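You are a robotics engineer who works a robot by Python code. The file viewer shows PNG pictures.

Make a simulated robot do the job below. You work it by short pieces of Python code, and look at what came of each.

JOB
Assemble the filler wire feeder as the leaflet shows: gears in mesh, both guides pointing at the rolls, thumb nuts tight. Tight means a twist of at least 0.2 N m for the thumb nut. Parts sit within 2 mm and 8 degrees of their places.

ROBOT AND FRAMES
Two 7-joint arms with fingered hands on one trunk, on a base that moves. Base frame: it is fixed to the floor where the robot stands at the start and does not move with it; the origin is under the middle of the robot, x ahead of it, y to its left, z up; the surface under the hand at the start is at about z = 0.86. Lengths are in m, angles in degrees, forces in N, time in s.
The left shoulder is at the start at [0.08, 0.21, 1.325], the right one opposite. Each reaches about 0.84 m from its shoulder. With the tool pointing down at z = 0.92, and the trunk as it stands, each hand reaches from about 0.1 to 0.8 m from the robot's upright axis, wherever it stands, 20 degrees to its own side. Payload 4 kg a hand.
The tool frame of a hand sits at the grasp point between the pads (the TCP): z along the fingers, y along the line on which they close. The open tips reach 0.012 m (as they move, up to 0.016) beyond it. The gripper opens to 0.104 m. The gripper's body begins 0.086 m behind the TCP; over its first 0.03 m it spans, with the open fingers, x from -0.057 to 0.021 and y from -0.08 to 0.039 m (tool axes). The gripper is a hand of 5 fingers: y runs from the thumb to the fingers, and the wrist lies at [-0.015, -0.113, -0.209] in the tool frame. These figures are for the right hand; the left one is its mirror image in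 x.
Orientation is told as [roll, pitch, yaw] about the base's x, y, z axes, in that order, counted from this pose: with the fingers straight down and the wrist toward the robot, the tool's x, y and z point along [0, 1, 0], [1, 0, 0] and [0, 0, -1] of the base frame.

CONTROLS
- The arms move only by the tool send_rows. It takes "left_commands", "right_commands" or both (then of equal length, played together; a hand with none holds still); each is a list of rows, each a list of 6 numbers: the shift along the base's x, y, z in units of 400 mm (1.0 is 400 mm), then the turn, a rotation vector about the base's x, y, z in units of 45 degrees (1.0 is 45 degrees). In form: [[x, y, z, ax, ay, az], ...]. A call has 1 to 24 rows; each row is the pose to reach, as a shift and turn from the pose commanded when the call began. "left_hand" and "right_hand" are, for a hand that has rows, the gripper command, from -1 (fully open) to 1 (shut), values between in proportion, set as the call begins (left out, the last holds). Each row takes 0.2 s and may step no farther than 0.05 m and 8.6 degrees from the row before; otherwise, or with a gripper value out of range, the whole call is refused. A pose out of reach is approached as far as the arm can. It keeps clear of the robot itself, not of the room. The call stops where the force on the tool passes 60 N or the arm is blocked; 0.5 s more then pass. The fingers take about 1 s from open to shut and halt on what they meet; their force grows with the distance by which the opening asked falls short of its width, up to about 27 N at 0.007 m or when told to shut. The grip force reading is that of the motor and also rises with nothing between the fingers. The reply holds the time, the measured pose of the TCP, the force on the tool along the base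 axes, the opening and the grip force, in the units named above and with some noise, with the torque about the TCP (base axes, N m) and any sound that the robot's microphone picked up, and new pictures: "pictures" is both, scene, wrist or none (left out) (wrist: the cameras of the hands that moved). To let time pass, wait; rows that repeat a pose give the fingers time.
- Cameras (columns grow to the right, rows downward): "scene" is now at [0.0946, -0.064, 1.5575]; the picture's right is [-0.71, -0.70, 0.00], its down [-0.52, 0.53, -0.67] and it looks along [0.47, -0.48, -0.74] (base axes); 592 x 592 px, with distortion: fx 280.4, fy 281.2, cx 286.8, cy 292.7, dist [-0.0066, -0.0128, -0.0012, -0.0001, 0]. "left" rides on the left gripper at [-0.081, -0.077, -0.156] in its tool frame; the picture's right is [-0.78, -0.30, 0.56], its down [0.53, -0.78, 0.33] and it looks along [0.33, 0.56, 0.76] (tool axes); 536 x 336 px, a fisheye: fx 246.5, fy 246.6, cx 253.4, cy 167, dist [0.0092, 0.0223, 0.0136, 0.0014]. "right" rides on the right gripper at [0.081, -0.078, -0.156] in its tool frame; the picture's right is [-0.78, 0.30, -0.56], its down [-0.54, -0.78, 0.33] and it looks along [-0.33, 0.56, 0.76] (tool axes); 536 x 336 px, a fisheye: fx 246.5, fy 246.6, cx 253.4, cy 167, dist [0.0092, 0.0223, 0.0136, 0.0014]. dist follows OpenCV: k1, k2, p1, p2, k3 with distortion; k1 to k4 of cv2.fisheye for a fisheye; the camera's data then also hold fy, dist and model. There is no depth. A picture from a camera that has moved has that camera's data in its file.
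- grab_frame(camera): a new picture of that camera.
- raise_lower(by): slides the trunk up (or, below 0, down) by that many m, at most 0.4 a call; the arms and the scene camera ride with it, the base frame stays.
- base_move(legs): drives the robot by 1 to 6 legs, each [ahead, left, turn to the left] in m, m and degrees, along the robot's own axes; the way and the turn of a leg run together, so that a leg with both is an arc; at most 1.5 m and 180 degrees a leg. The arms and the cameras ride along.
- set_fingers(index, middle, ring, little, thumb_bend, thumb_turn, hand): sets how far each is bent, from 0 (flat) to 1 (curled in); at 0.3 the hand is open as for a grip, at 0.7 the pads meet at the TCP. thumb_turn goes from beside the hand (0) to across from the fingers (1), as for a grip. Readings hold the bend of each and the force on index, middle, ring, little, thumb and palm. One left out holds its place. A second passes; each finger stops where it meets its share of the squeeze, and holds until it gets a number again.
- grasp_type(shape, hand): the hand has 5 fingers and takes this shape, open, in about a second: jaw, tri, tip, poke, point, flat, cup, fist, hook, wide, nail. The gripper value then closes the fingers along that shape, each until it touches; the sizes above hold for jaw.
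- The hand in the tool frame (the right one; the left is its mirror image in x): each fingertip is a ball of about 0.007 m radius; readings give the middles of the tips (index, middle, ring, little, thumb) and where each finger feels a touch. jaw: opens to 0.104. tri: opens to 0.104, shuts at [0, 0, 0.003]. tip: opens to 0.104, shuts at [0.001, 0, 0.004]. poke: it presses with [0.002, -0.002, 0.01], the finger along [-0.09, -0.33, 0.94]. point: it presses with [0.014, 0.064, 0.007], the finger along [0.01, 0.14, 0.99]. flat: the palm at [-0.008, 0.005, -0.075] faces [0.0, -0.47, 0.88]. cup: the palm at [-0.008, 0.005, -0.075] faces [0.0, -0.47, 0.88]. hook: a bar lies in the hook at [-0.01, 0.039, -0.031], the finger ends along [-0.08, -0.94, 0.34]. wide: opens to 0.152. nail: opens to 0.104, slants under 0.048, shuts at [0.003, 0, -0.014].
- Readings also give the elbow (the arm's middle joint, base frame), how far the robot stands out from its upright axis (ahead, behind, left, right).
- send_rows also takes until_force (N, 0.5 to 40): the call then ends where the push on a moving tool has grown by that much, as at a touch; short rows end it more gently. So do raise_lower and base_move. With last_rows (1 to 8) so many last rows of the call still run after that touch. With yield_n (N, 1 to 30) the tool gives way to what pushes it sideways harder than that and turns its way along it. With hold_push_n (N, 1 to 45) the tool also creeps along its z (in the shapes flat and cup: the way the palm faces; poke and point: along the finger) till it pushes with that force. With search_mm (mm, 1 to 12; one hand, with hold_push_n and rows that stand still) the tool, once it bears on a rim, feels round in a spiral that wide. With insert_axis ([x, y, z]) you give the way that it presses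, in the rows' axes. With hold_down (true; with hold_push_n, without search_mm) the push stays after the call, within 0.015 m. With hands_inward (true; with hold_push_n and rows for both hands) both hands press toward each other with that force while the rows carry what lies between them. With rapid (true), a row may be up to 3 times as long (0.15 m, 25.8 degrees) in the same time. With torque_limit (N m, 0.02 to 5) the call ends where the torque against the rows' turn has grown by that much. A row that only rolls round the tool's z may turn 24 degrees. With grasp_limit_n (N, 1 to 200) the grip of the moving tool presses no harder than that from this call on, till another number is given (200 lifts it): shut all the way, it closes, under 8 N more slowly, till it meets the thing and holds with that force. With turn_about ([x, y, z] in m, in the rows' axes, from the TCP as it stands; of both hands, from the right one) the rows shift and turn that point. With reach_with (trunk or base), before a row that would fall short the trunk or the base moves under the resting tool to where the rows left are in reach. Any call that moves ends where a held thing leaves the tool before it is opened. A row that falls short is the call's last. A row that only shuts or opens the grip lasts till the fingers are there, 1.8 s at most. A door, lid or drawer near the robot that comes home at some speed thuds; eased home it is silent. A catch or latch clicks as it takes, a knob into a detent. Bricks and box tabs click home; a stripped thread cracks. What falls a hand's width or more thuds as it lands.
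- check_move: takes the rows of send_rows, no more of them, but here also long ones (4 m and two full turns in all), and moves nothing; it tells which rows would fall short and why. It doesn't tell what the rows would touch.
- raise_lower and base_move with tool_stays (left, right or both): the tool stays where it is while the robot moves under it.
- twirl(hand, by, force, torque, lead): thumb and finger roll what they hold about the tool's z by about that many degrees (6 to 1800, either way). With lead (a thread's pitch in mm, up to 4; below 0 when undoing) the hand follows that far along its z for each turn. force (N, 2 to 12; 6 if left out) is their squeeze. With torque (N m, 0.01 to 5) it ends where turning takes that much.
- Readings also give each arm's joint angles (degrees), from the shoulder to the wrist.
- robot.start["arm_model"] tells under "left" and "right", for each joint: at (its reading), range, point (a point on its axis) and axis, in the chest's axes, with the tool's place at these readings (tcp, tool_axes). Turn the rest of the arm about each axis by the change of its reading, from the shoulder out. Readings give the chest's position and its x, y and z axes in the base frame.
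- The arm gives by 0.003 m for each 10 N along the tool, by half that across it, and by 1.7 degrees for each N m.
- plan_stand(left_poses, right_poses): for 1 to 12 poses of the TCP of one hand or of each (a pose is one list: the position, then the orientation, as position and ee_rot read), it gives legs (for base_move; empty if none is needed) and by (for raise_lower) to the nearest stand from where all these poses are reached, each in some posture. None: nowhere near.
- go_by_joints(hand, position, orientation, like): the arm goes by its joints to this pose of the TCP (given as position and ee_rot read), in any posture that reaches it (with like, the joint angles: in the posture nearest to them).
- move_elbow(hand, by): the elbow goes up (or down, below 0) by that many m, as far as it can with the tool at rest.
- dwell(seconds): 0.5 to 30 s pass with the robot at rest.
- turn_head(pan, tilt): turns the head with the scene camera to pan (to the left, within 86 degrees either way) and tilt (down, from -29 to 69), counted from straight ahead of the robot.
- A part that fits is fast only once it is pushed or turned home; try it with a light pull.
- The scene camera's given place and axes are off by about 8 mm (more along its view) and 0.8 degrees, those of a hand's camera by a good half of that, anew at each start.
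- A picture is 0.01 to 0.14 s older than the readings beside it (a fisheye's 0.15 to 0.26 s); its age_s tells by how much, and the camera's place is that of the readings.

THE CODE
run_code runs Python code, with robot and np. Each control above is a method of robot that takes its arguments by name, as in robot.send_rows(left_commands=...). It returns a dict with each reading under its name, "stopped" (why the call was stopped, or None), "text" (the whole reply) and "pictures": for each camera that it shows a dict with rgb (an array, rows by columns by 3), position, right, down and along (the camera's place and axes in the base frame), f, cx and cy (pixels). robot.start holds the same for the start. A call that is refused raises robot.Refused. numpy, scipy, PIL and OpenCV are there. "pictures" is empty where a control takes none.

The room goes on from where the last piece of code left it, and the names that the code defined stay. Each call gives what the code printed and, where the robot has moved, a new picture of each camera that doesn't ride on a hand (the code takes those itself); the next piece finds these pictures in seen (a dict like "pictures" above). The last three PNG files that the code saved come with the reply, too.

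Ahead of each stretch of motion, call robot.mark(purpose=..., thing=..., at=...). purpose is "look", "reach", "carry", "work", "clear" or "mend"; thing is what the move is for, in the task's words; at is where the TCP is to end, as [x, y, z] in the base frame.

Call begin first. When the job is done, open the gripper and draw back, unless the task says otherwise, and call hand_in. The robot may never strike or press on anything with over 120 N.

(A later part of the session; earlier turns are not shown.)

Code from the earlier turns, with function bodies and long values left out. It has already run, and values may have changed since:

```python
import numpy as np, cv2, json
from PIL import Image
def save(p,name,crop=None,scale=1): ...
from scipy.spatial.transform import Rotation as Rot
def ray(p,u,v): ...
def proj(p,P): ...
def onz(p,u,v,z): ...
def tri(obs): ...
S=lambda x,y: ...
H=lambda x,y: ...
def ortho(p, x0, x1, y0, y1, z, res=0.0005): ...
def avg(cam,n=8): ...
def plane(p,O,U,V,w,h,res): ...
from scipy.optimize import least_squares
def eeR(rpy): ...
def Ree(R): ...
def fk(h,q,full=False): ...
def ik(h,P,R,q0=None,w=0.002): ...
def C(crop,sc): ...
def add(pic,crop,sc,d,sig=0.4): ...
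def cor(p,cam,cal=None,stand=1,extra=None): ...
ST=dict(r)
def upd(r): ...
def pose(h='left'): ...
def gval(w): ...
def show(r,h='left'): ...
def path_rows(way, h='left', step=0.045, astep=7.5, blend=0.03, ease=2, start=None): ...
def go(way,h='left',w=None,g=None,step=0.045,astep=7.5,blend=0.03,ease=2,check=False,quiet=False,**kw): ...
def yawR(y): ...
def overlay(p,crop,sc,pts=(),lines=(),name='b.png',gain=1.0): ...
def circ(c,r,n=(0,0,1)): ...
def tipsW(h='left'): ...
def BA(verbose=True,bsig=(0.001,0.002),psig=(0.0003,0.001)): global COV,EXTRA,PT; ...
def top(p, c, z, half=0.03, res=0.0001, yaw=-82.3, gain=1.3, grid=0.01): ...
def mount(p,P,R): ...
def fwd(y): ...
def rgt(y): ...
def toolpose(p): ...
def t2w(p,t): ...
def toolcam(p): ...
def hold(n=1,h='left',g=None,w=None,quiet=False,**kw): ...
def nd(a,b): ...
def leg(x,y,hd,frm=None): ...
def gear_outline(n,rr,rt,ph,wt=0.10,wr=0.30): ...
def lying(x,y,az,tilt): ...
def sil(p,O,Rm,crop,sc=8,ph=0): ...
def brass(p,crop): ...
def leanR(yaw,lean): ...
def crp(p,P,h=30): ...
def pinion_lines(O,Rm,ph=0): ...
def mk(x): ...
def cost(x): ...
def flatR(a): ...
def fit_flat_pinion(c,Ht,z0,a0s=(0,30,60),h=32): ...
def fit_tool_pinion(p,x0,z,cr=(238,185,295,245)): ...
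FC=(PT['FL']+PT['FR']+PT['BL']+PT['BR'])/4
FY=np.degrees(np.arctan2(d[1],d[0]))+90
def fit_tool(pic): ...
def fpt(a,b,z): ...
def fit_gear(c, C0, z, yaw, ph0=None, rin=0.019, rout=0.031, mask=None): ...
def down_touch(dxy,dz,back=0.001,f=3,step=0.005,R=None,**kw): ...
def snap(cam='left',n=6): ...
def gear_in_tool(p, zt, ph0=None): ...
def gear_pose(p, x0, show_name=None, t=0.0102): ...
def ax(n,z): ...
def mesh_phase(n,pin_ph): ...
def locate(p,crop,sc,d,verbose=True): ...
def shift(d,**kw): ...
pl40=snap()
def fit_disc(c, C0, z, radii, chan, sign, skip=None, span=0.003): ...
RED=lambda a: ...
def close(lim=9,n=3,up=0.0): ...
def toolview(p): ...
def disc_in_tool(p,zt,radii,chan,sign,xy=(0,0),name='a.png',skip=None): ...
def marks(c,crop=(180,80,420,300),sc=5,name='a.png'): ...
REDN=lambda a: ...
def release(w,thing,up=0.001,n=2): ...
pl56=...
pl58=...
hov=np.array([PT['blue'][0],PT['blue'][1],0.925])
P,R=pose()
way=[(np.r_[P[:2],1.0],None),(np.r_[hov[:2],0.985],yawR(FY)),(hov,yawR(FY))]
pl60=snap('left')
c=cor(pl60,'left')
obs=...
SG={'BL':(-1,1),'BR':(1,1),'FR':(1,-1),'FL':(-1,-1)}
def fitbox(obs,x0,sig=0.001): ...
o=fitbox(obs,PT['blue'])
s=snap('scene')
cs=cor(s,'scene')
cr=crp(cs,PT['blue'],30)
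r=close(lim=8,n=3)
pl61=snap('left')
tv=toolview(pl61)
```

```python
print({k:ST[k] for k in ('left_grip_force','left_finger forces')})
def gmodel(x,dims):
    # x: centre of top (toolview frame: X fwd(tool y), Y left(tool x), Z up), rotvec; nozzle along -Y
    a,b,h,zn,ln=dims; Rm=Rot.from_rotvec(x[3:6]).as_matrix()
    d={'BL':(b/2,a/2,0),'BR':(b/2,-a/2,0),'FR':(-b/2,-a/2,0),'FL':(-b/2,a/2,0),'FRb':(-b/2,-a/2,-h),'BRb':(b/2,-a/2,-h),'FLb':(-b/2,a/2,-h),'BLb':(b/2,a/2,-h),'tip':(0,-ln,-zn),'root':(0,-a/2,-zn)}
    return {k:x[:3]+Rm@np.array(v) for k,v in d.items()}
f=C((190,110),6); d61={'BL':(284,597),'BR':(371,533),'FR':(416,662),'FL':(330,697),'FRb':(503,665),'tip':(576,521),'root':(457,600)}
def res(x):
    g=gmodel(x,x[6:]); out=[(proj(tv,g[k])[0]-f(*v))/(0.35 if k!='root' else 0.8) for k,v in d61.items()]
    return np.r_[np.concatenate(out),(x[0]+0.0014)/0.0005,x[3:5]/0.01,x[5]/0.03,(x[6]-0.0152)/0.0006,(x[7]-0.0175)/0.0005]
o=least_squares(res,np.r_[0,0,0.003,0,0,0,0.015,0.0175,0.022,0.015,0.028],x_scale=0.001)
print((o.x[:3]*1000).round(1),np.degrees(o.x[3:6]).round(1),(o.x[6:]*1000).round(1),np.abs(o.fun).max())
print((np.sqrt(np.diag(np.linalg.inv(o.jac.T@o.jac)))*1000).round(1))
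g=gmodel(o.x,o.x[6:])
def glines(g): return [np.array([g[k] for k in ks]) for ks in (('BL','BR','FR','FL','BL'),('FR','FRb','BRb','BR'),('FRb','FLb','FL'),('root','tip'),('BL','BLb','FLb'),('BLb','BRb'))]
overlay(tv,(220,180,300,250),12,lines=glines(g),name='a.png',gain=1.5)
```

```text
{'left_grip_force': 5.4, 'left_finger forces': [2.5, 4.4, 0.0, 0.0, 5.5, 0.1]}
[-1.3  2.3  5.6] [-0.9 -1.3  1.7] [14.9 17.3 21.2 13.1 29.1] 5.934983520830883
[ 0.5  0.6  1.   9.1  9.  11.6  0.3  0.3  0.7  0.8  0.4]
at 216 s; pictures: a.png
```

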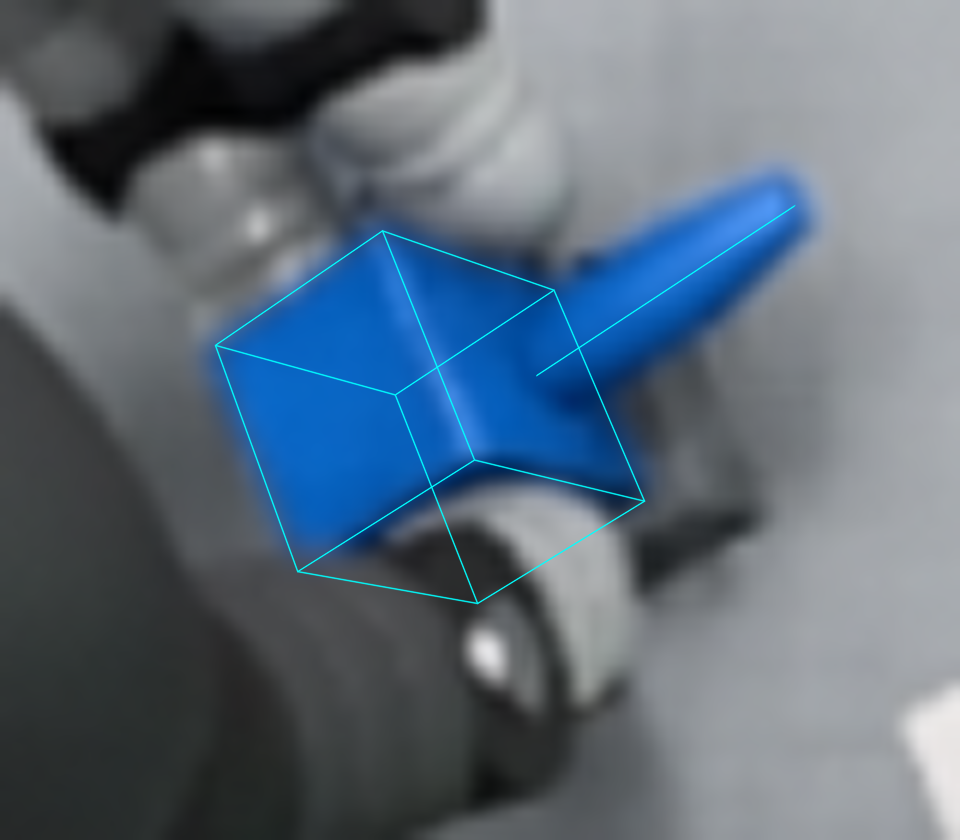

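```python
del d61['FL']
o=least_squares(res,o.x,x_scale=0.001); G61=o.x.copy()
print((o.x[:3]*1000).round(1),np.degrees(o.x[3:6]).round(1),(o.x[6:]*1000).round(1),np.abs(o.fun).max())
P,R=pose()
off=G61[0]*fwd(FY)-G61[1]*rgt(FY)
hov=ax('IN',0.950)-off; hov[2]=0.950
robot.mark(purpose='carry',thing='blue guide',at=[float(hov[0]),float(hov[1]),0.929])
r=go([(P+[0,0,0.022],None)],step=0.012,ease=1,quiet=True)
print(r['left_grip_force'],r['left_finger forces'],r['left_contact_force'],r['stopped'])
if r['stopped'] is None and r['left_grip_width']>0.011:
    P,R=pose()
    r=go([(np.r_[P[:2]+(hov[:2]-P[:2])*0.05,0.98],None),(np.r_[hov[:2],0.985],yawR(FY-0.0)),(hov,None)],step=0.045,blend=0.04)
pl62=snap('left'); c=cor(pl62,'left'); marks(c,(180,100,420,320),5)
overlay(toolview(pl62),(220,180,300,250),12,lines=glines(gmodel(G61,G61[6:])),name='b.png',gain=1.5)
print(r['left_fingertips'],r['left_touch'])
```

```text
[-1.5  2.7  5.4] [-1.3 -1.3  2. ] [15.6 17.9 20.4 12.9 29.5] 4.358906103445861
5.8 [2.2, 3.6, 0.0, 0.1, 5.6, 0.0] [0.4, 0.6, -0.2] None
t 221.0 stop None pos [0.3013, -0.4723, 0.9492] rot [-0.3, 0.0, -82.6] F [-0.6, 0.2, 0.2] T [-0.01, -0.03, -0.01] w 0.0127 gf 5.8 ff [1.2, 4.2, 0.1, 0.0, 5.2, 0.1] elbow [0.4656, -0.1538, 1.0102]
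  >> ['left_touch: [[-0.0036, 0.0098, 0.0042], [0.008, 0.0079, 0.0036], -, -, [0.0001, -0.0089, 0.0029]]', "left joints allow a turn about the tool's z of: [180.0, -140.0]"]
{'shaft': [956, 613], 'FL': [666, 543], 'FR': [1025, 332], 'BL': [580, 348], 'BR': [875, 122], 'IN': [481, 603], 'OUT': [1184, 153], 'lIN': [559, 735], 'lO4': [1191, 311], 'lI1': [592, 679], 'lI2': [619, 743], 'lI3': [527, 789], 'lI4': [502, 727]}
[[-0.0086, 0.0121, 0.0039], [0.0095, 0.0118, 0.0035], [0.0254, -0.003, -0.0647], [0.0373, -0.0051, -0.0695], [0.0005, -0.0163, 0.0031]] [[-0.0036, 0.0098, 0.0042], [0.008, 0.0079, 0.0036], None, None, [0.0001, -0.0089, 0.0029]]
at 221 s; pictures: scene, a.png, b.png
```

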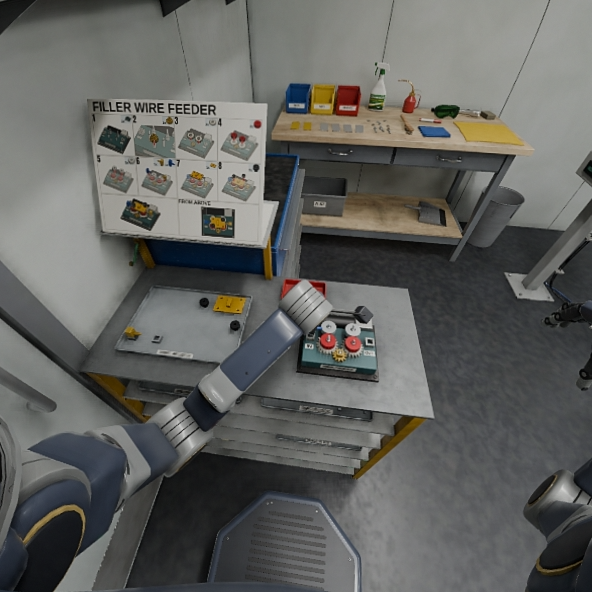

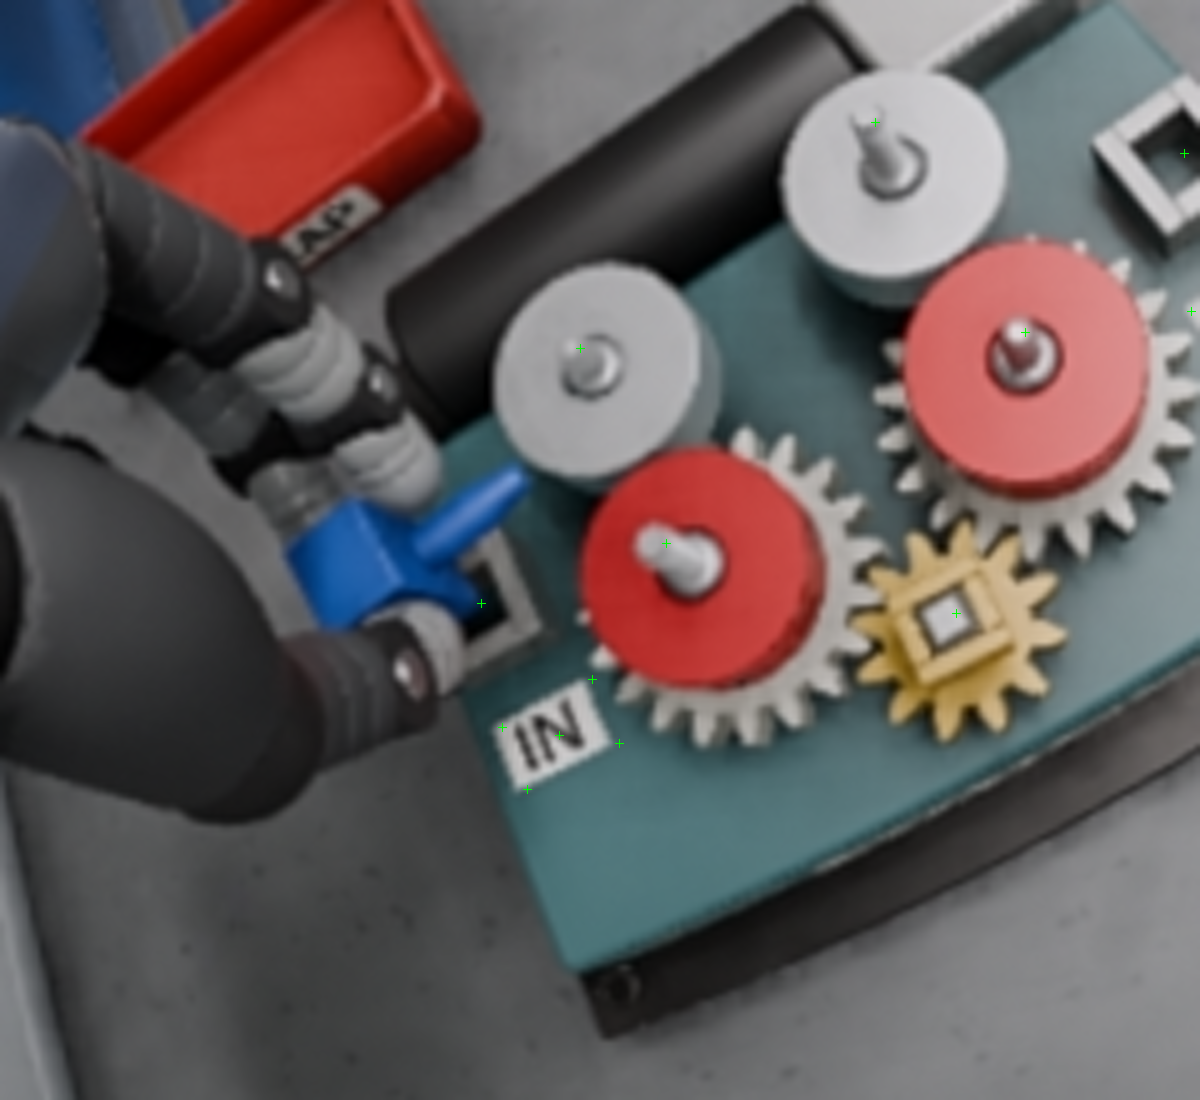

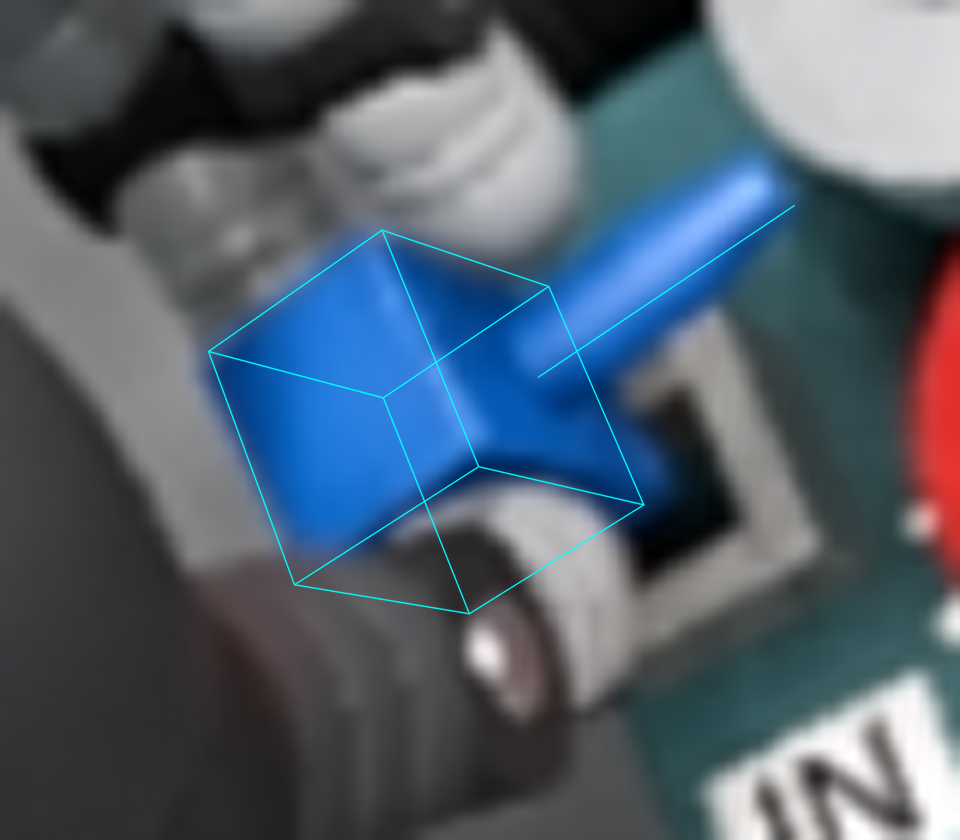

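```python
from scipy.ndimage import gaussian_filter
def gparts(x,dims):
    a,b,h,zn,ln,rn,lc,rt_=dims[:8]; pw,pl=dims[8:10]; Rm=Rot.from_rotvec(x[3:6]).as_matrix()
    box=np.array([[i*b/2,j*a/2,k] for i in(-1,1) for j in(-1,1) for k in(0,-h)])
    t=np.linspace(0,2*np.pi,20,endpoint=False)
    noz=np.vstack([np.c_[r_*np.cos(t),np.full(20,-l_),-zn+r_*np.sin(t)] for l_,r_ in((a/2,rn),(lc,rn),(ln,rt_))])
    peg=np.array([[i*pw/2,j*pw/2,k] for i in(-1,1) for j in(-1,1) for k in(-h,-h-pl)])
    return [x[:3]+q@Rm.T for q in (box,noz,peg)]
def sil(c,parts,crop,ss=8,blur=0.8):
    x0,y0,x1,y1=crop; im=np.zeros(((y1-y0)*ss,(x1-x0)*ss),np.uint8)
    for q in parts:
        uv=(proj(c,q)-[x0,y0]+.5)*ss-.5; hull=cv2.convexHull(np.round(uv*16).astype(np.int32))
        cv2.fillConvexPoly(im,hull,255,cv2.LINE_AA,4)
    return gaussian_filter(cv2.resize(im.astype(np.float32)/255,(x1-x0,y1-y0),interpolation=cv2.INTER_AREA),blur)
def bluem(p,crop):
    x0,y0,x1,y1=crop; im=np.asarray(p['rgb'],float)[y0:y1,x0:x1]
    return (im[...,2]-0.5*im[...,0]-0.5*im[...,1])
for nm,p,cr in (('a',pl60,(250,190,320,245)),('b',pl61,(225,180,300,240)),('c',pl62,(225,180,300,240))):
    m=bluem(p,cr); im=np.asarray(p['rgb'],float)[cr[1]:cr[3],cr[0]:cr[2]]
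    A=cv2.resize(np.clip(im*1.6,0,255).astype(np.uint8),None,fx=8,fy=8,interpolation=cv2.INTER_CUBIC)
    B=cv2.resize(np.clip(m*2,0,255).astype(np.uint8),None,fx=8,fy=8,interpolation=cv2.INTER_CUBIC)
    Image.fromarray(np.hstack([A,np.dstack([B]*3)])).save(nm+'.png')
```

```text
at 221 s; pictures: a.png, b.png, c.png
```

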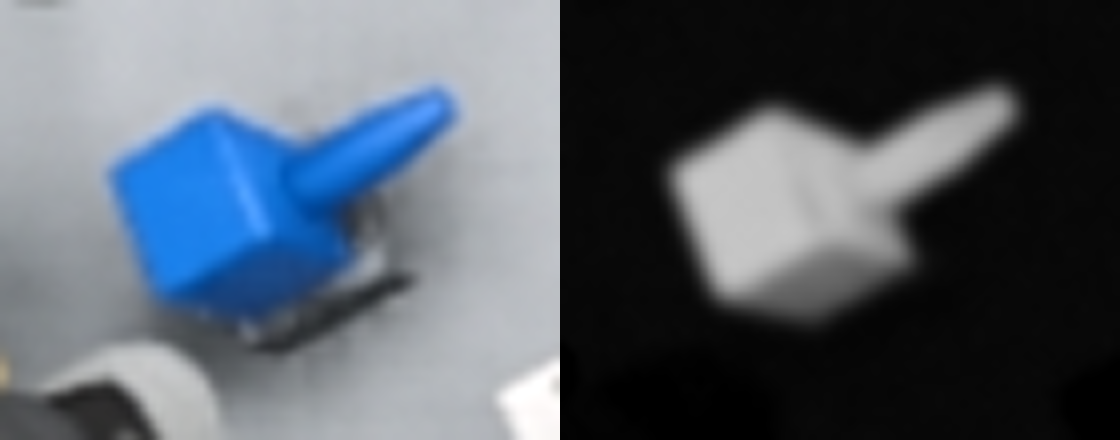

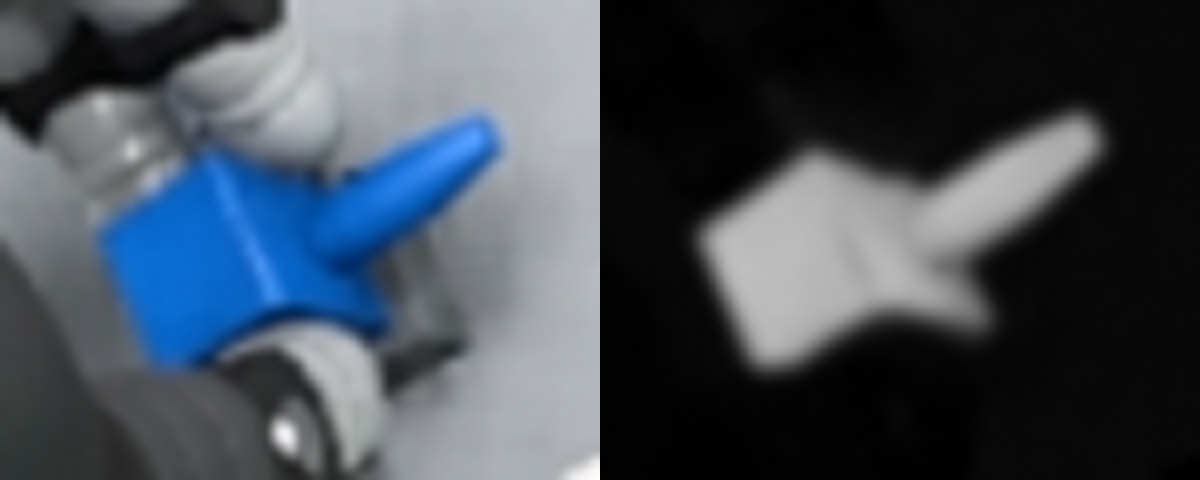

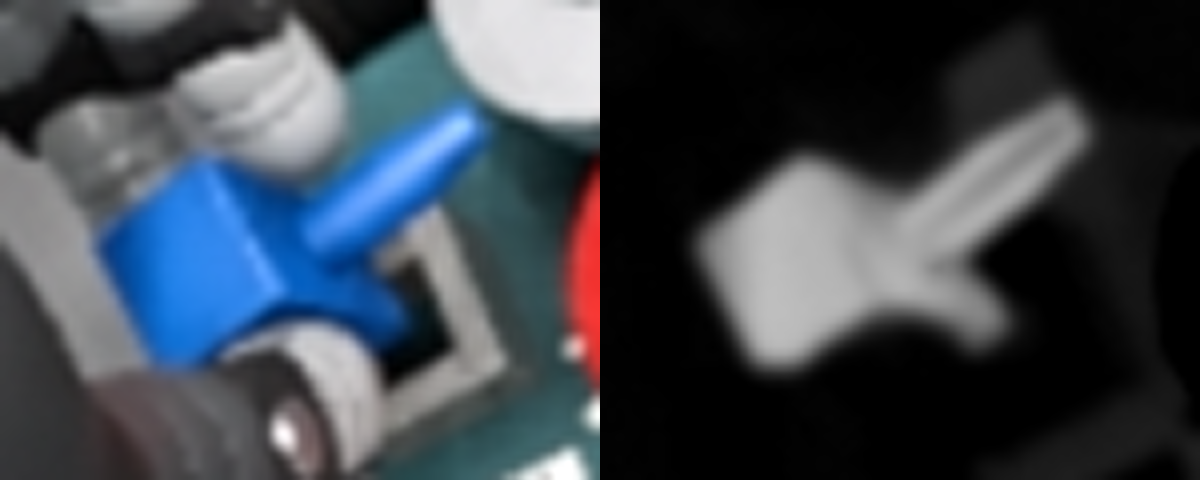

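```python
nz=lambda m:np.clip((m-14)/40,0,1)
def polymask(crop,poly,sc=8):
    im=np.ones(((crop[3]-crop[1])*sc,(crop[2]-crop[0])*sc),np.uint8); 
    for q in poly: cv2.fillPoly(im,[np.array(q,np.int32)],0)
    return cv2.resize(im.astype(np.float32),(crop[2]-crop[0],crop[3]-crop[1]),interpolation=cv2.INTER_AREA)
cr60=(250,190,320,245); cr61=(225,180,300,240)
th61=[(60,480),(100,350),(200,335),(260,295),(330,295),(375,325),(400,390),(400,480)]
W61=polymask(cr61,[th61]); W60=polymask(cr60,[])
tv60,tv61,tv62=toolview(pl60),toolview(pl61),toolview(pl62)
M60,M61,M62=nz(bluem(pl60,cr60)),nz(bluem(pl61,cr61)),nz(bluem(pl62,cr61))
def res(x):
    dims=np.r_[x[18:26],0.010,x[26]]; d0=np.r_[x[18:26],0.010,0.0001]
    r0=(nz(78*sil(tv60,gparts(x[0:6],d0),cr60))-M60)*W60
    r1=(nz(78*sil(tv61,gparts(x[6:12],d0),cr61))-M61)*W61
    r2=(nz(78*sil(tv62,gparts(x[12:18],dims),cr61))-M62)*W61
    return np.r_[r0.ravel()*2,r1.ravel()*2,r2.ravel()*2,x[3:5]/0.006,x[9:11]/0.01,x[15:17]/0.03,(x[6]+0.0012)/0.0005,(x[12]+0.0010)/0.0005,(x[8]-x[2]-0.0325)/0.0008,(x[14]-x[8])/0.0003,(x[26]-0.011)/0.002]
x0=np.r_[0.001,0.0,-0.028,0,0,0,-0.0012,0.002,0.005,0,0,0,-0.0012,0.002,0.005,0,0,0.06,0.0155,0.0175,0.021,0.0135,0.029,0.004,0.018,0.0025,0.011]
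sc_=np.r_[([0.001]*3+[0.03]*3)*3,[0.001]*9]
def lsq(res,x0,sc_,st=0.15,n=25):
    def jac(u):
        r0=res(x0+u*sc_); return np.stack([(res(x0+(u+st*e)*sc_)-res(x0+(u-st*e)*sc_))/(2*st) for e in np.eye(len(x0))],1)
    o=least_squares(lambda u:res(x0+u*sc_),np.zeros(len(x0)),jac=jac,max_nfev=n); o.x=x0+o.x*sc_; o.sd=np.sqrt(np.diag(np.linalg.pinv(o.jac.T@o.jac)))*sc_; return o
o=lsq(res,x0,sc_); x=o.x
for i in (0,6,12): print((x[i:i+3]*1000).round(1),np.degrees(x[i+3:i+6]).round(1),'sd',(o.sd[i:i+3]*1000).round(1),np.degrees(o.sd[i+3:i+6]).round(1))
print((x[18:]*1000).round(1),o.cost)
GD=np.r_[x[18:26],0.010,x[26]]; G62=x[12:18].copy()
def hulls(c,parts,crop,sc,name,gain=1.5):
    im=overlay(c,crop,sc,name=None,gain=gain)
    for q in parts:
        uv=(proj(c,q)-crop[:2]+.5)*sc-.5; cv2.polylines(im,[cv2.convexHull(np.round(uv*16).astype(np.int32))],True,(0,255,255),1,cv2.LINE_AA,4)
    Image.fromarray(im).save(name)
hulls(tv62,gparts(G62,GD),cr61,12,'b.png'); hulls(tv60,gparts(x[:6],GD),cr60,12,'a.png')
Pt,Rt,cc=locate(pl62,(180,100),5,{'shaft':(946,618),'FL':(654,545),'FR':(1016,333),'BR':(868,121),'lI1':(585,681),'lI2':(611,744),'lI3':(517,792),'lI4':(493,729)})
print(Pt,Ree(Rt))
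Image.fromarray(top(cc,PT['IN'],0.9118,half=0.03,res=0.00008,yaw=FY)).save('c.png')
```

```text
[  1.2  -2.4 -26.2] [-0.   0.  -0.7] sd [0.3 0.3 0.8] [0.3 0.3 0.5]
[-1.   1.5  7.5] [-0.2 -0.3  2.6] sd [0.3 0.3 0.5] [0.5 0.5 0.6]
[-1.3  1.7  7.6] [0.4 0.1 8.3] sd [0.3 0.3 0.5] [0.8 0.9 0.7]
[15.1 15.8 22.8 14.4 28.6  4.  20.   2.3  9.9] 46.892154238578286
locate shift [-1.3 -0.1 -1.3] [-0.02 -0.01  0.04] rms 0.19
[ 0.2991 -0.4713  0.9497] [ -0.4263  -0.0007 -82.5801]
at 221 s; pictures: b.png, a.png, c.png
```

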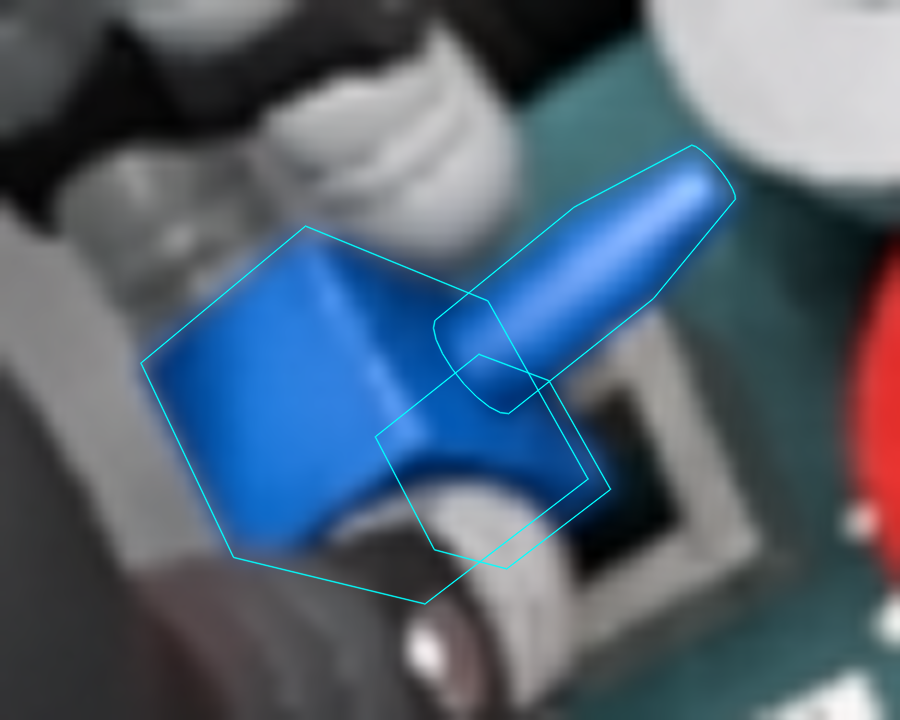

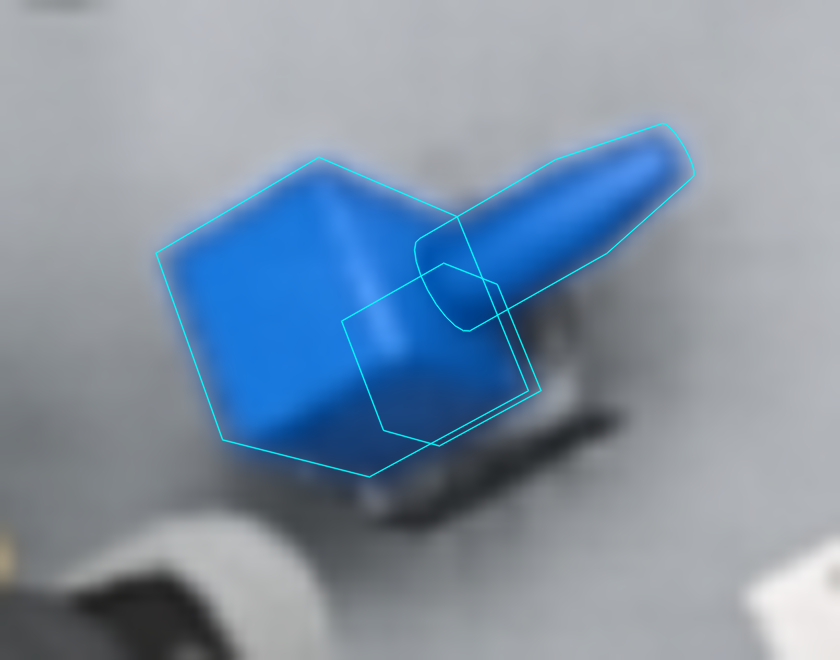

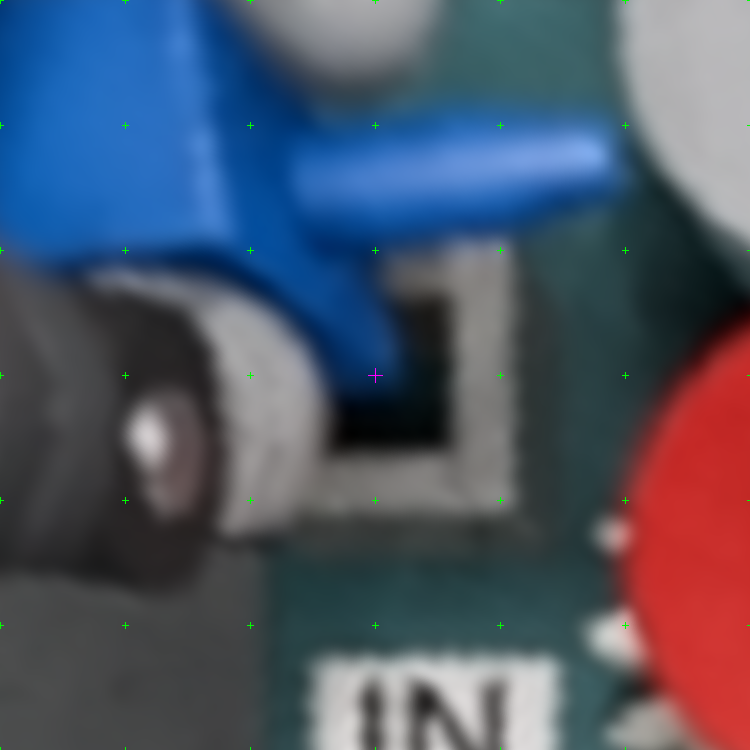

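```python
yw=FY-np.degrees(G62[5])+0.2
off=G62[0]*fwd(yw)-G62[1]*rgt(yw)
tgt=PT['IN']-off+0.0001*rgt(FY)
d=(tgt-Pt)[:2]; print(d,yw)
robot.mark(purpose='carry',thing='blue guide',at=[float(tgt[0]),float(tgt[1]),0.927])
r=down_touch(d,0.027,back=0,f=4,step=0.004,R=yawR(yw))
print(r['left_fingertips'],r['left_touch'])
pl63=snap('left'); c=cor(pl63,'left'); marks(c,(180,100,420,320),5)
hulls(toolview(pl63),gparts(G62,GD),cr61,12,'b.png')
```

```text
[ 0.0012 -0.0009] -90.44133303692128
t 222.5 stop stopped in row 5 (left hand): the force on the tool changed by as much as was asked; the commanded pose now lies on the row's line, as far along as the tool got pos [0.3016, -0.4741, 0.9388] rot [0.4, -0.3, -90.3] F [0.2, 0.3, -0.1] T [0.01, -0.05, -0.03] w 0.0124 gf 7.8 ff [1.8, 5.9, 0.0, 0.0, 7.0, 0.0] elbow [0.4708, -0.1441, 1.0036]
  >> ['left_touch: [[-0.0067, 0.0077, 0.0039], [0.0066, 0.0071, 0.0034], -, -, [0.0019, -0.0102, 0.0031]]', "left joints allow a turn about the tool's z of: [160.0, -140.0]", "stopped in row 5 (left hand): the force on the tool changed by as much as was asked; the commanded pose now lies on the row's line, as far along as the tool got"]
[[-0.0083, 0.0132, 0.0042], [0.0081, 0.0112, 0.0042], [0.0254, -0.003, -0.0647], [0.0373, -0.0051, -0.0695], [0.0009, -0.0139, 0.0026]] [[-0.0067, 0.0077, 0.0039], [0.0066, 0.0071, 0.0034], None, None, [0.0019, -0.0102, 0.0031]]
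{'shaft': [959, 524], 'FL': [647, 487], 'FR': [985, 221], 'BL': [534, 311], 'BR': [802, 40], 'IN': [465, 598], 'OUT': [1116, 40], 'lIN': [564, 725], 'lO4': [1148, 197], 'lI1': [591, 662], 'lI2': [628, 724], 'lI3': [538, 787], 'lI4': [503, 727]}
at 223 s; pictures: scene, a.png, b.png
```

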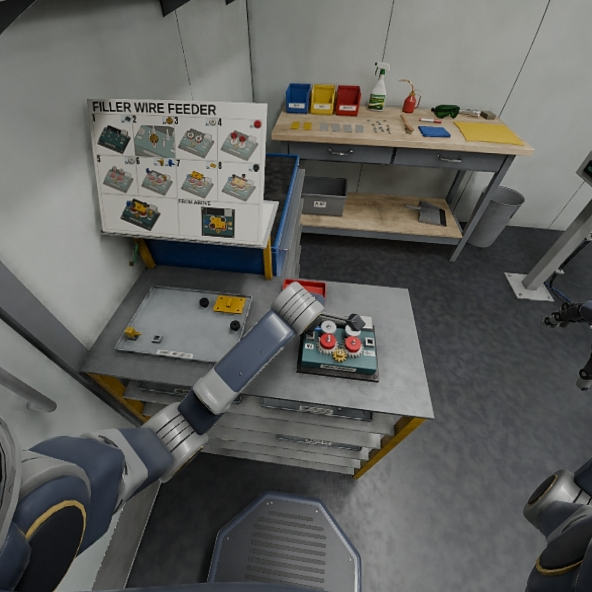

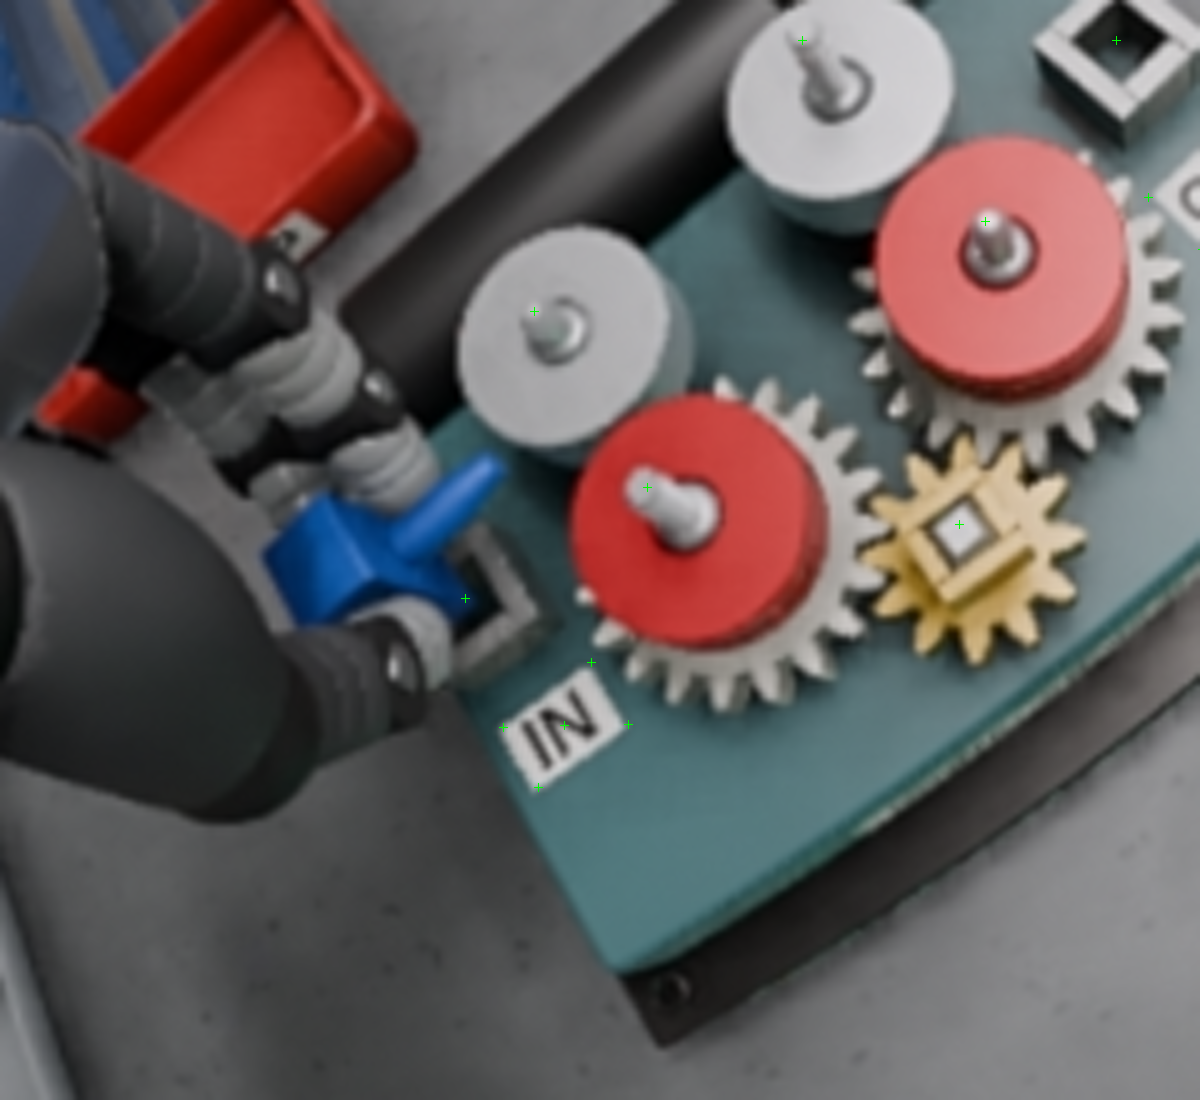

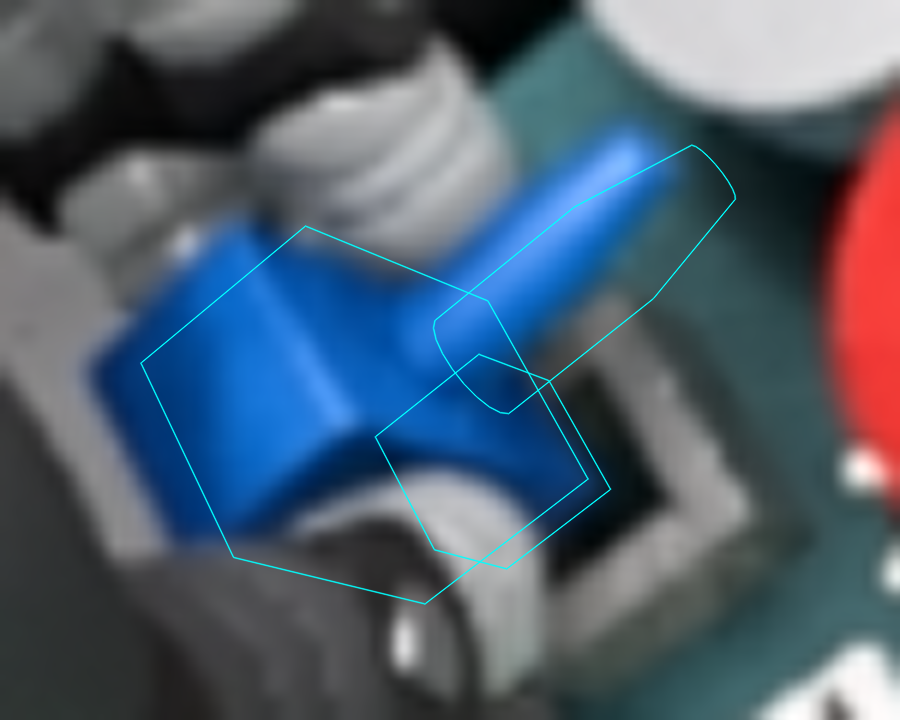

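```python
tv63=toolview(pl63); cr63=(222,178,300,240); M63=nz(bluem(pl63,cr63))
th63=[(60,496),(100,365),(200,345),(270,300),(340,302),(385,335),(405,400),(405,496)]
W63=polymask(cr63,[th63])
def fitg(tv,M,W,cr,x0,yc,syc=0.0005,stilt=0.15,dims=None,k=78):
    dims=GD if dims is None else dims
    def res(x):
        Rm=Rot.from_rotvec(x[3:6]).as_matrix(); cpt=x[:3]+Rm@[0,0,-(x[2]+0.0035)]
        return np.r_[((nz(k*sil(tv,gparts(x,dims),cr))-M)*W).ravel()*2,(cpt[0]-yc)/syc,x[3:5]/stilt]
    o=lsq(res,np.array(x0,float),np.r_[[0.001]*3,[0.03]*3]); x=o.x
    print((x[:3]*1000).round(1),np.degrees(x[3:]).round(1),'sd',(o.sd[:3]*1000).round(1),np.degrees(o.sd[3:]).round(1),round(o.cost,1)); return x
G63=fitg(tv63,M63,W63,cr63,G62+[0,0.002,0.002,0,0,0.05],-0.0007)
hulls(tv63,gparts(G63,GD),cr63,12,'b.png')
Pt,Rt,cc=locate(pl63,(180,100),5,{'shaft':(959,533),'FL':(645,490),'FR':(988,224),'BR':(804,42),'lI1':(589,667),'lI2':(626,729),'lI3':(535,793),'lI4':(500,732)})
print(Pt,Ree(Rt))
Mv=np.array([[0,1,0],[1,0,0],[0,0,-1.]])
def infeeder(W): 
    d=np.atleast_2d(W)-np.r_[FC[:2],0]; return np.c_[d@rgt(FY),d@fwd(FY),d[:,2]]*1000
def toworld(Q,Pt,Rt): return Pt+(np.atleast_2d(Q)@Mv)@Rt.T
pg=toworld(gparts(G63,GD)[2],Pt,Rt); print((infeeder(pg)-infeeder(np.r_[PT['IN'][:2],0.9118])).round(1))
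Image.fromarray(top(cc,PT['IN'],0.9118,half=0.03,res=0.00008,yaw=FY)).save('c.png')
pr=snap('right',10); save(pr,'a.png',(0,0,140,150),6)
```

```text
[-0.4  3.6 10.9] [-2.7  4.3 12. ] sd [0.3 0.3 0.5] [0.5 0.8 0.5] 23.3
locate shift [-0.2 -1.  -1.2] [-0.04  0.04  0.09] rms 0.22
[ 0.3014 -0.4735  0.94  ] [  0.2747  -0.1391 -90.3493]
[[ 3.7 -3.8 17. ]
 [ 4.1 -4.5  7.2]
 [-6.3 -4.5 16.7]
 [-5.9 -5.2  6.8]
 [ 3.   6.2 16.2]
 [ 3.4  5.4  6.4]
 [-7.   5.4 15.9]
 [-6.6  4.7  6.1]]
at 223 s; pictures: b.png, c.png, a.png
```

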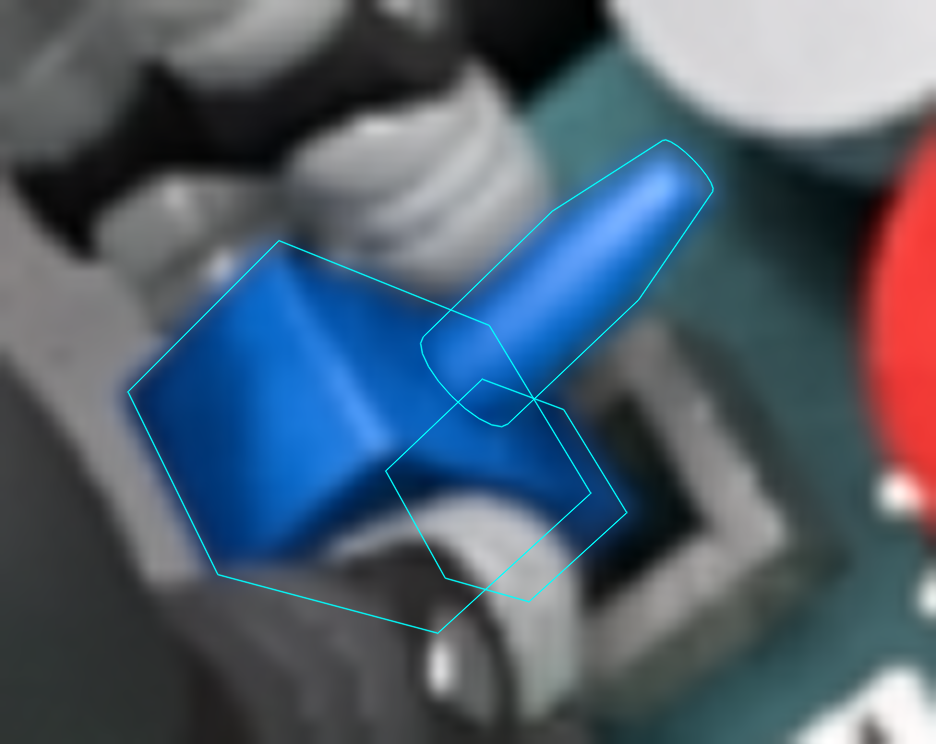

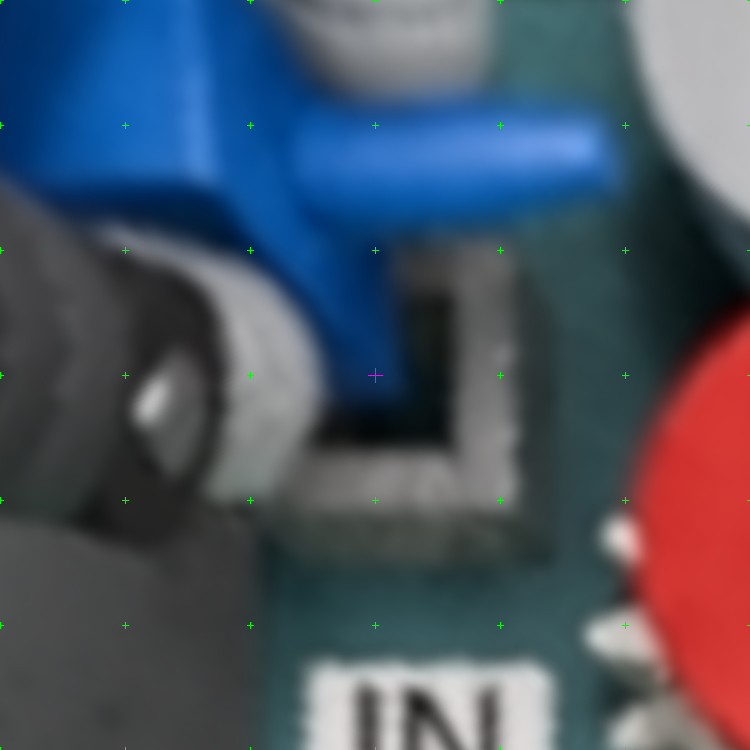

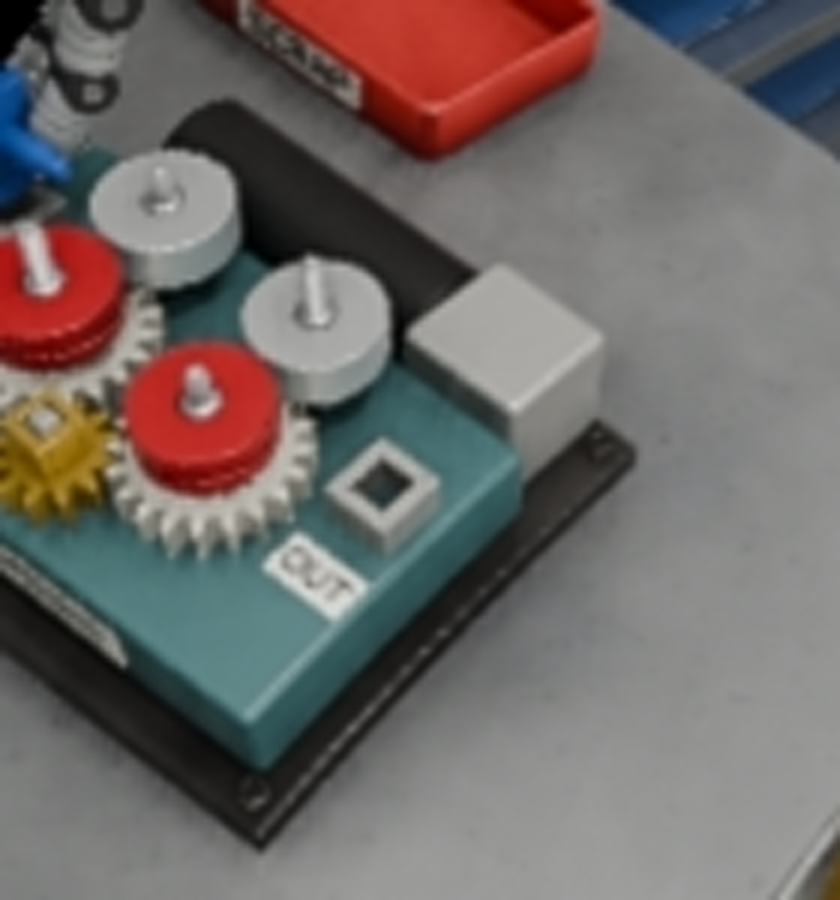

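```python
def mkres(ztop,pw):
    def res(x):
        dims=np.r_[x[24:32],pw,x[32]]; d0=np.r_[x[24:32],pw,0.0001]
        r0=(nz(78*sil(tv60,gparts(x[0:6],d0),cr60))-M60)*W60
        r1=(nz(78*sil(tv61,gparts(x[6:12],d0),cr61))-M61)*W61
        r2=(nz(78*sil(tv62,gparts(x[12:18],dims),cr61))-M62)*W61
        r3=(nz(78*sil(tv63,gparts(x[18:24],dims),cr63))-M63)*W63
        return np.r_[r0.ravel()*2,r1.ravel()*2,r2.ravel()*2,r3.ravel()*2,x[3:5]/0.006,x[9:11]/0.01,x[15:17]/0.05,(x[8]-ztop)/0.0002,(x[8]-x[2]-0.0325)/0.0008,(x[14]-x[8])/0.0003,(x[18]-x[12]-0.0009)/0.0005]
    return res
x0=np.r_[x[:18],G63,x[18:27]]; sc4=np.r_[([0.001]*3+[0.03]*3)*4,[0.001]*9]
FT={}
for zt,pw in ((0.0055,0.010),(0.0035,0.010),(0.0055,0.011)):
    o=lsq(mkres(zt,pw),x0,sc4,n=12); y=o.x; FT[(zt,pw)]=y
    print(zt,pw,round(o.cost,1),(y[24:]*1000).round(1))
    for i in (0,6,12,18): print('  ',(y[i:i+3]*1000).round(1),np.degrees(y[i+3:i+6]).round(1))
    pg=toworld(gparts(y[18:24],np.r_[y[24:32],pw,y[32]])[2],Pt,Rt)[1::2]; print((infeeder(pg)-infeeder(np.r_[PT['IN'][:2],0.9118])).mean(0).round(1))
```

```text
0.0055 0.01 66.5 [15.1 16.  23.4 14.9 28.8  4.1 20.3  2.5  9.7]
   [  2.1  -1.4 -28.2] [-0.  -0.1 -0.5]
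   [0.1 2.8 5.5] [-0.3 -0.4  2.6]
   [-0.3  2.9  5.7] [0.2 0.1 8.5]
   [ 0.3  4.3 10. ] [-3.   4.8 12.3]
[-1.7  0.5  5.3]
0.0035 0.01 67.4 [15.3 16.2 23.6 15.2 29.1  4.1 20.4  2.5 10.3]
   [  3.   -0.5 -30.3] [-0.  -0.1 -0.3]
   [1.2 3.9 3.5] [-0.3 -0.4  2.8]
   [0.7 3.9 3.7] [ 0.4 -0.2  8.7]
   [1.2 5.4 8.2] [-2.7  4.2 12.6]
[-2.7  1.9  2.6]
0.0055 0.011 66.5 [15.1 16.  23.3 14.9 28.8  4.1 20.5  2.4  9.2]
   [  2.   -1.5 -28. ] [-0.  -0.1 -0.5]
   [0.1 2.7 5.5] [-0.3 -0.4  2.7]
   [-0.3  2.8  5.7] [ 0.7 -0.3  8.5]
   [ 0.2  4.3 10.1] [-2.5  4.7 12.5]
[-1.9  0.6  6. ]
at 223 s; pictures: none, as the robot has not moved
```

```python
y=FT[(0.0035,0.010)]; GD=np.r_[y[24:32],0.010,y[32]]; G63=y[18:24].copy()
def Rz_(a): return Rot.from_euler('z',a,degrees=True).as_matrix()
def insert_rows(Pt,Rt,G,dims,target,gyaw,dz,step=0.002,lift=0.0005,npre=2):
    V=Rt@Mv; Gw=V@Rot.from_rotvec(G[3:6]).as_matrix(); Rc=Rz_(gyaw)@Gw.T
    pb=toworld(gparts(G,dims)[2],Pt,Rt)[1::2].mean(0)
    newpb=np.r_[target[:2],pb[2]+lift]; newP=newpb-Rc@(pb-Pt); d=newP-Pt; rv=np.degrees(Rot.from_matrix(Rc).as_rotvec())
    print('peg',pb.round(4),'shift',(d*1000).round(1),'turn',rv.round(1))
    rows=[np.r_[d*(i+1)/npre/0.4,rv*(i+1)/npre/45] for i in range(npre)]
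    n=int(np.ceil(dz/step))
    rows+=[np.r_[(d-[0,0,dz*(i+1)/n])/0.4,rv/45] for i in range(n)]
    return [[float(v) for v in q] for q in rows],newP
tg=PT['IN']-0.0003*rgt(FY)+0.0003*fwd(FY)
rows,newP=insert_rows(Pt,Rt,G63,GD,tg,FY,0.018,step=0.0018)
robot.mark(purpose='mend',thing='blue guide',at=[float(newP[0]),float(newP[1]),0.927])
r=upd(robot.send_rows(left_commands=rows,until_force=3)); show(r)
print(r['left_fingertips'],r['left_touch'])
pl64=snap('left'); c=cor(pl64,'left'); marks(c,(180,100,420,320),5)
hulls(toolview(pl64),gparts(G63,GD),cr63,12,'b.png')
```

```text
peg [ 0.3051 -0.4724  0.9144] shift [-3.8  3.3  0.3] turn [-3.9 -2.6 -4.6]
t 225.4 stop stopped in row 12 (left hand): the force on the tool changed by as much as was asked; the commanded pose now lies on the row's line, as far along as the tool got pos [0.2978, -0.4711, 0.9269] rot [3.1, -3.7, -95.2] F [0.1, -1.4, -0.1] T [-0.03, -0.06, 0.0] w 0.0137 gf 7.8 ff [1.8, 6.1, 0.0, 0.0, 6.1, 0.0] elbow [0.4731, -0.1256, 0.9958]
  >> ['left_touch: [[-0.0085, 0.0065, 0.0025], [0.0077, 0.0061, 0.0032], -, -, [0.0009, -0.0105, 0.0022]]', "left joints allow a turn about the tool's z of: [190.0, -150.0]", "stopped in row 12 (left hand): the force on the tool changed by as much as was asked; the commanded pose now lies on the row's line, as far along as the tool got"]
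[[-0.0096, 0.0126, 0.0026], [0.0083, 0.0109, 0.0028], [0.0254, -0.003, -0.0647], [0.0373, -0.0051, -0.0695], [-0.0005, -0.014, 0.0021]] [[-0.0085, 0.0065, 0.0025], [0.0077, 0.0061, 0.0032], None, None, [0.0009, -0.0105, 0.0022]]
{'shaft': [905, 444], 'FL': [558, 426], 'FR': [893, 115], 'BL': [448, 271], 'IN': [411, 586], 'lIN': [523, 715], 'lOUT': [1170, 62], 'lO3': [1151, 143], 'lO4': [1090, 98], 'lI1': [547, 646], 'lI2': [587, 707], 'lI3': [499, 783], 'lI4': [462, 722]}
at 225 s; pictures: scene, a.png, b.png
```

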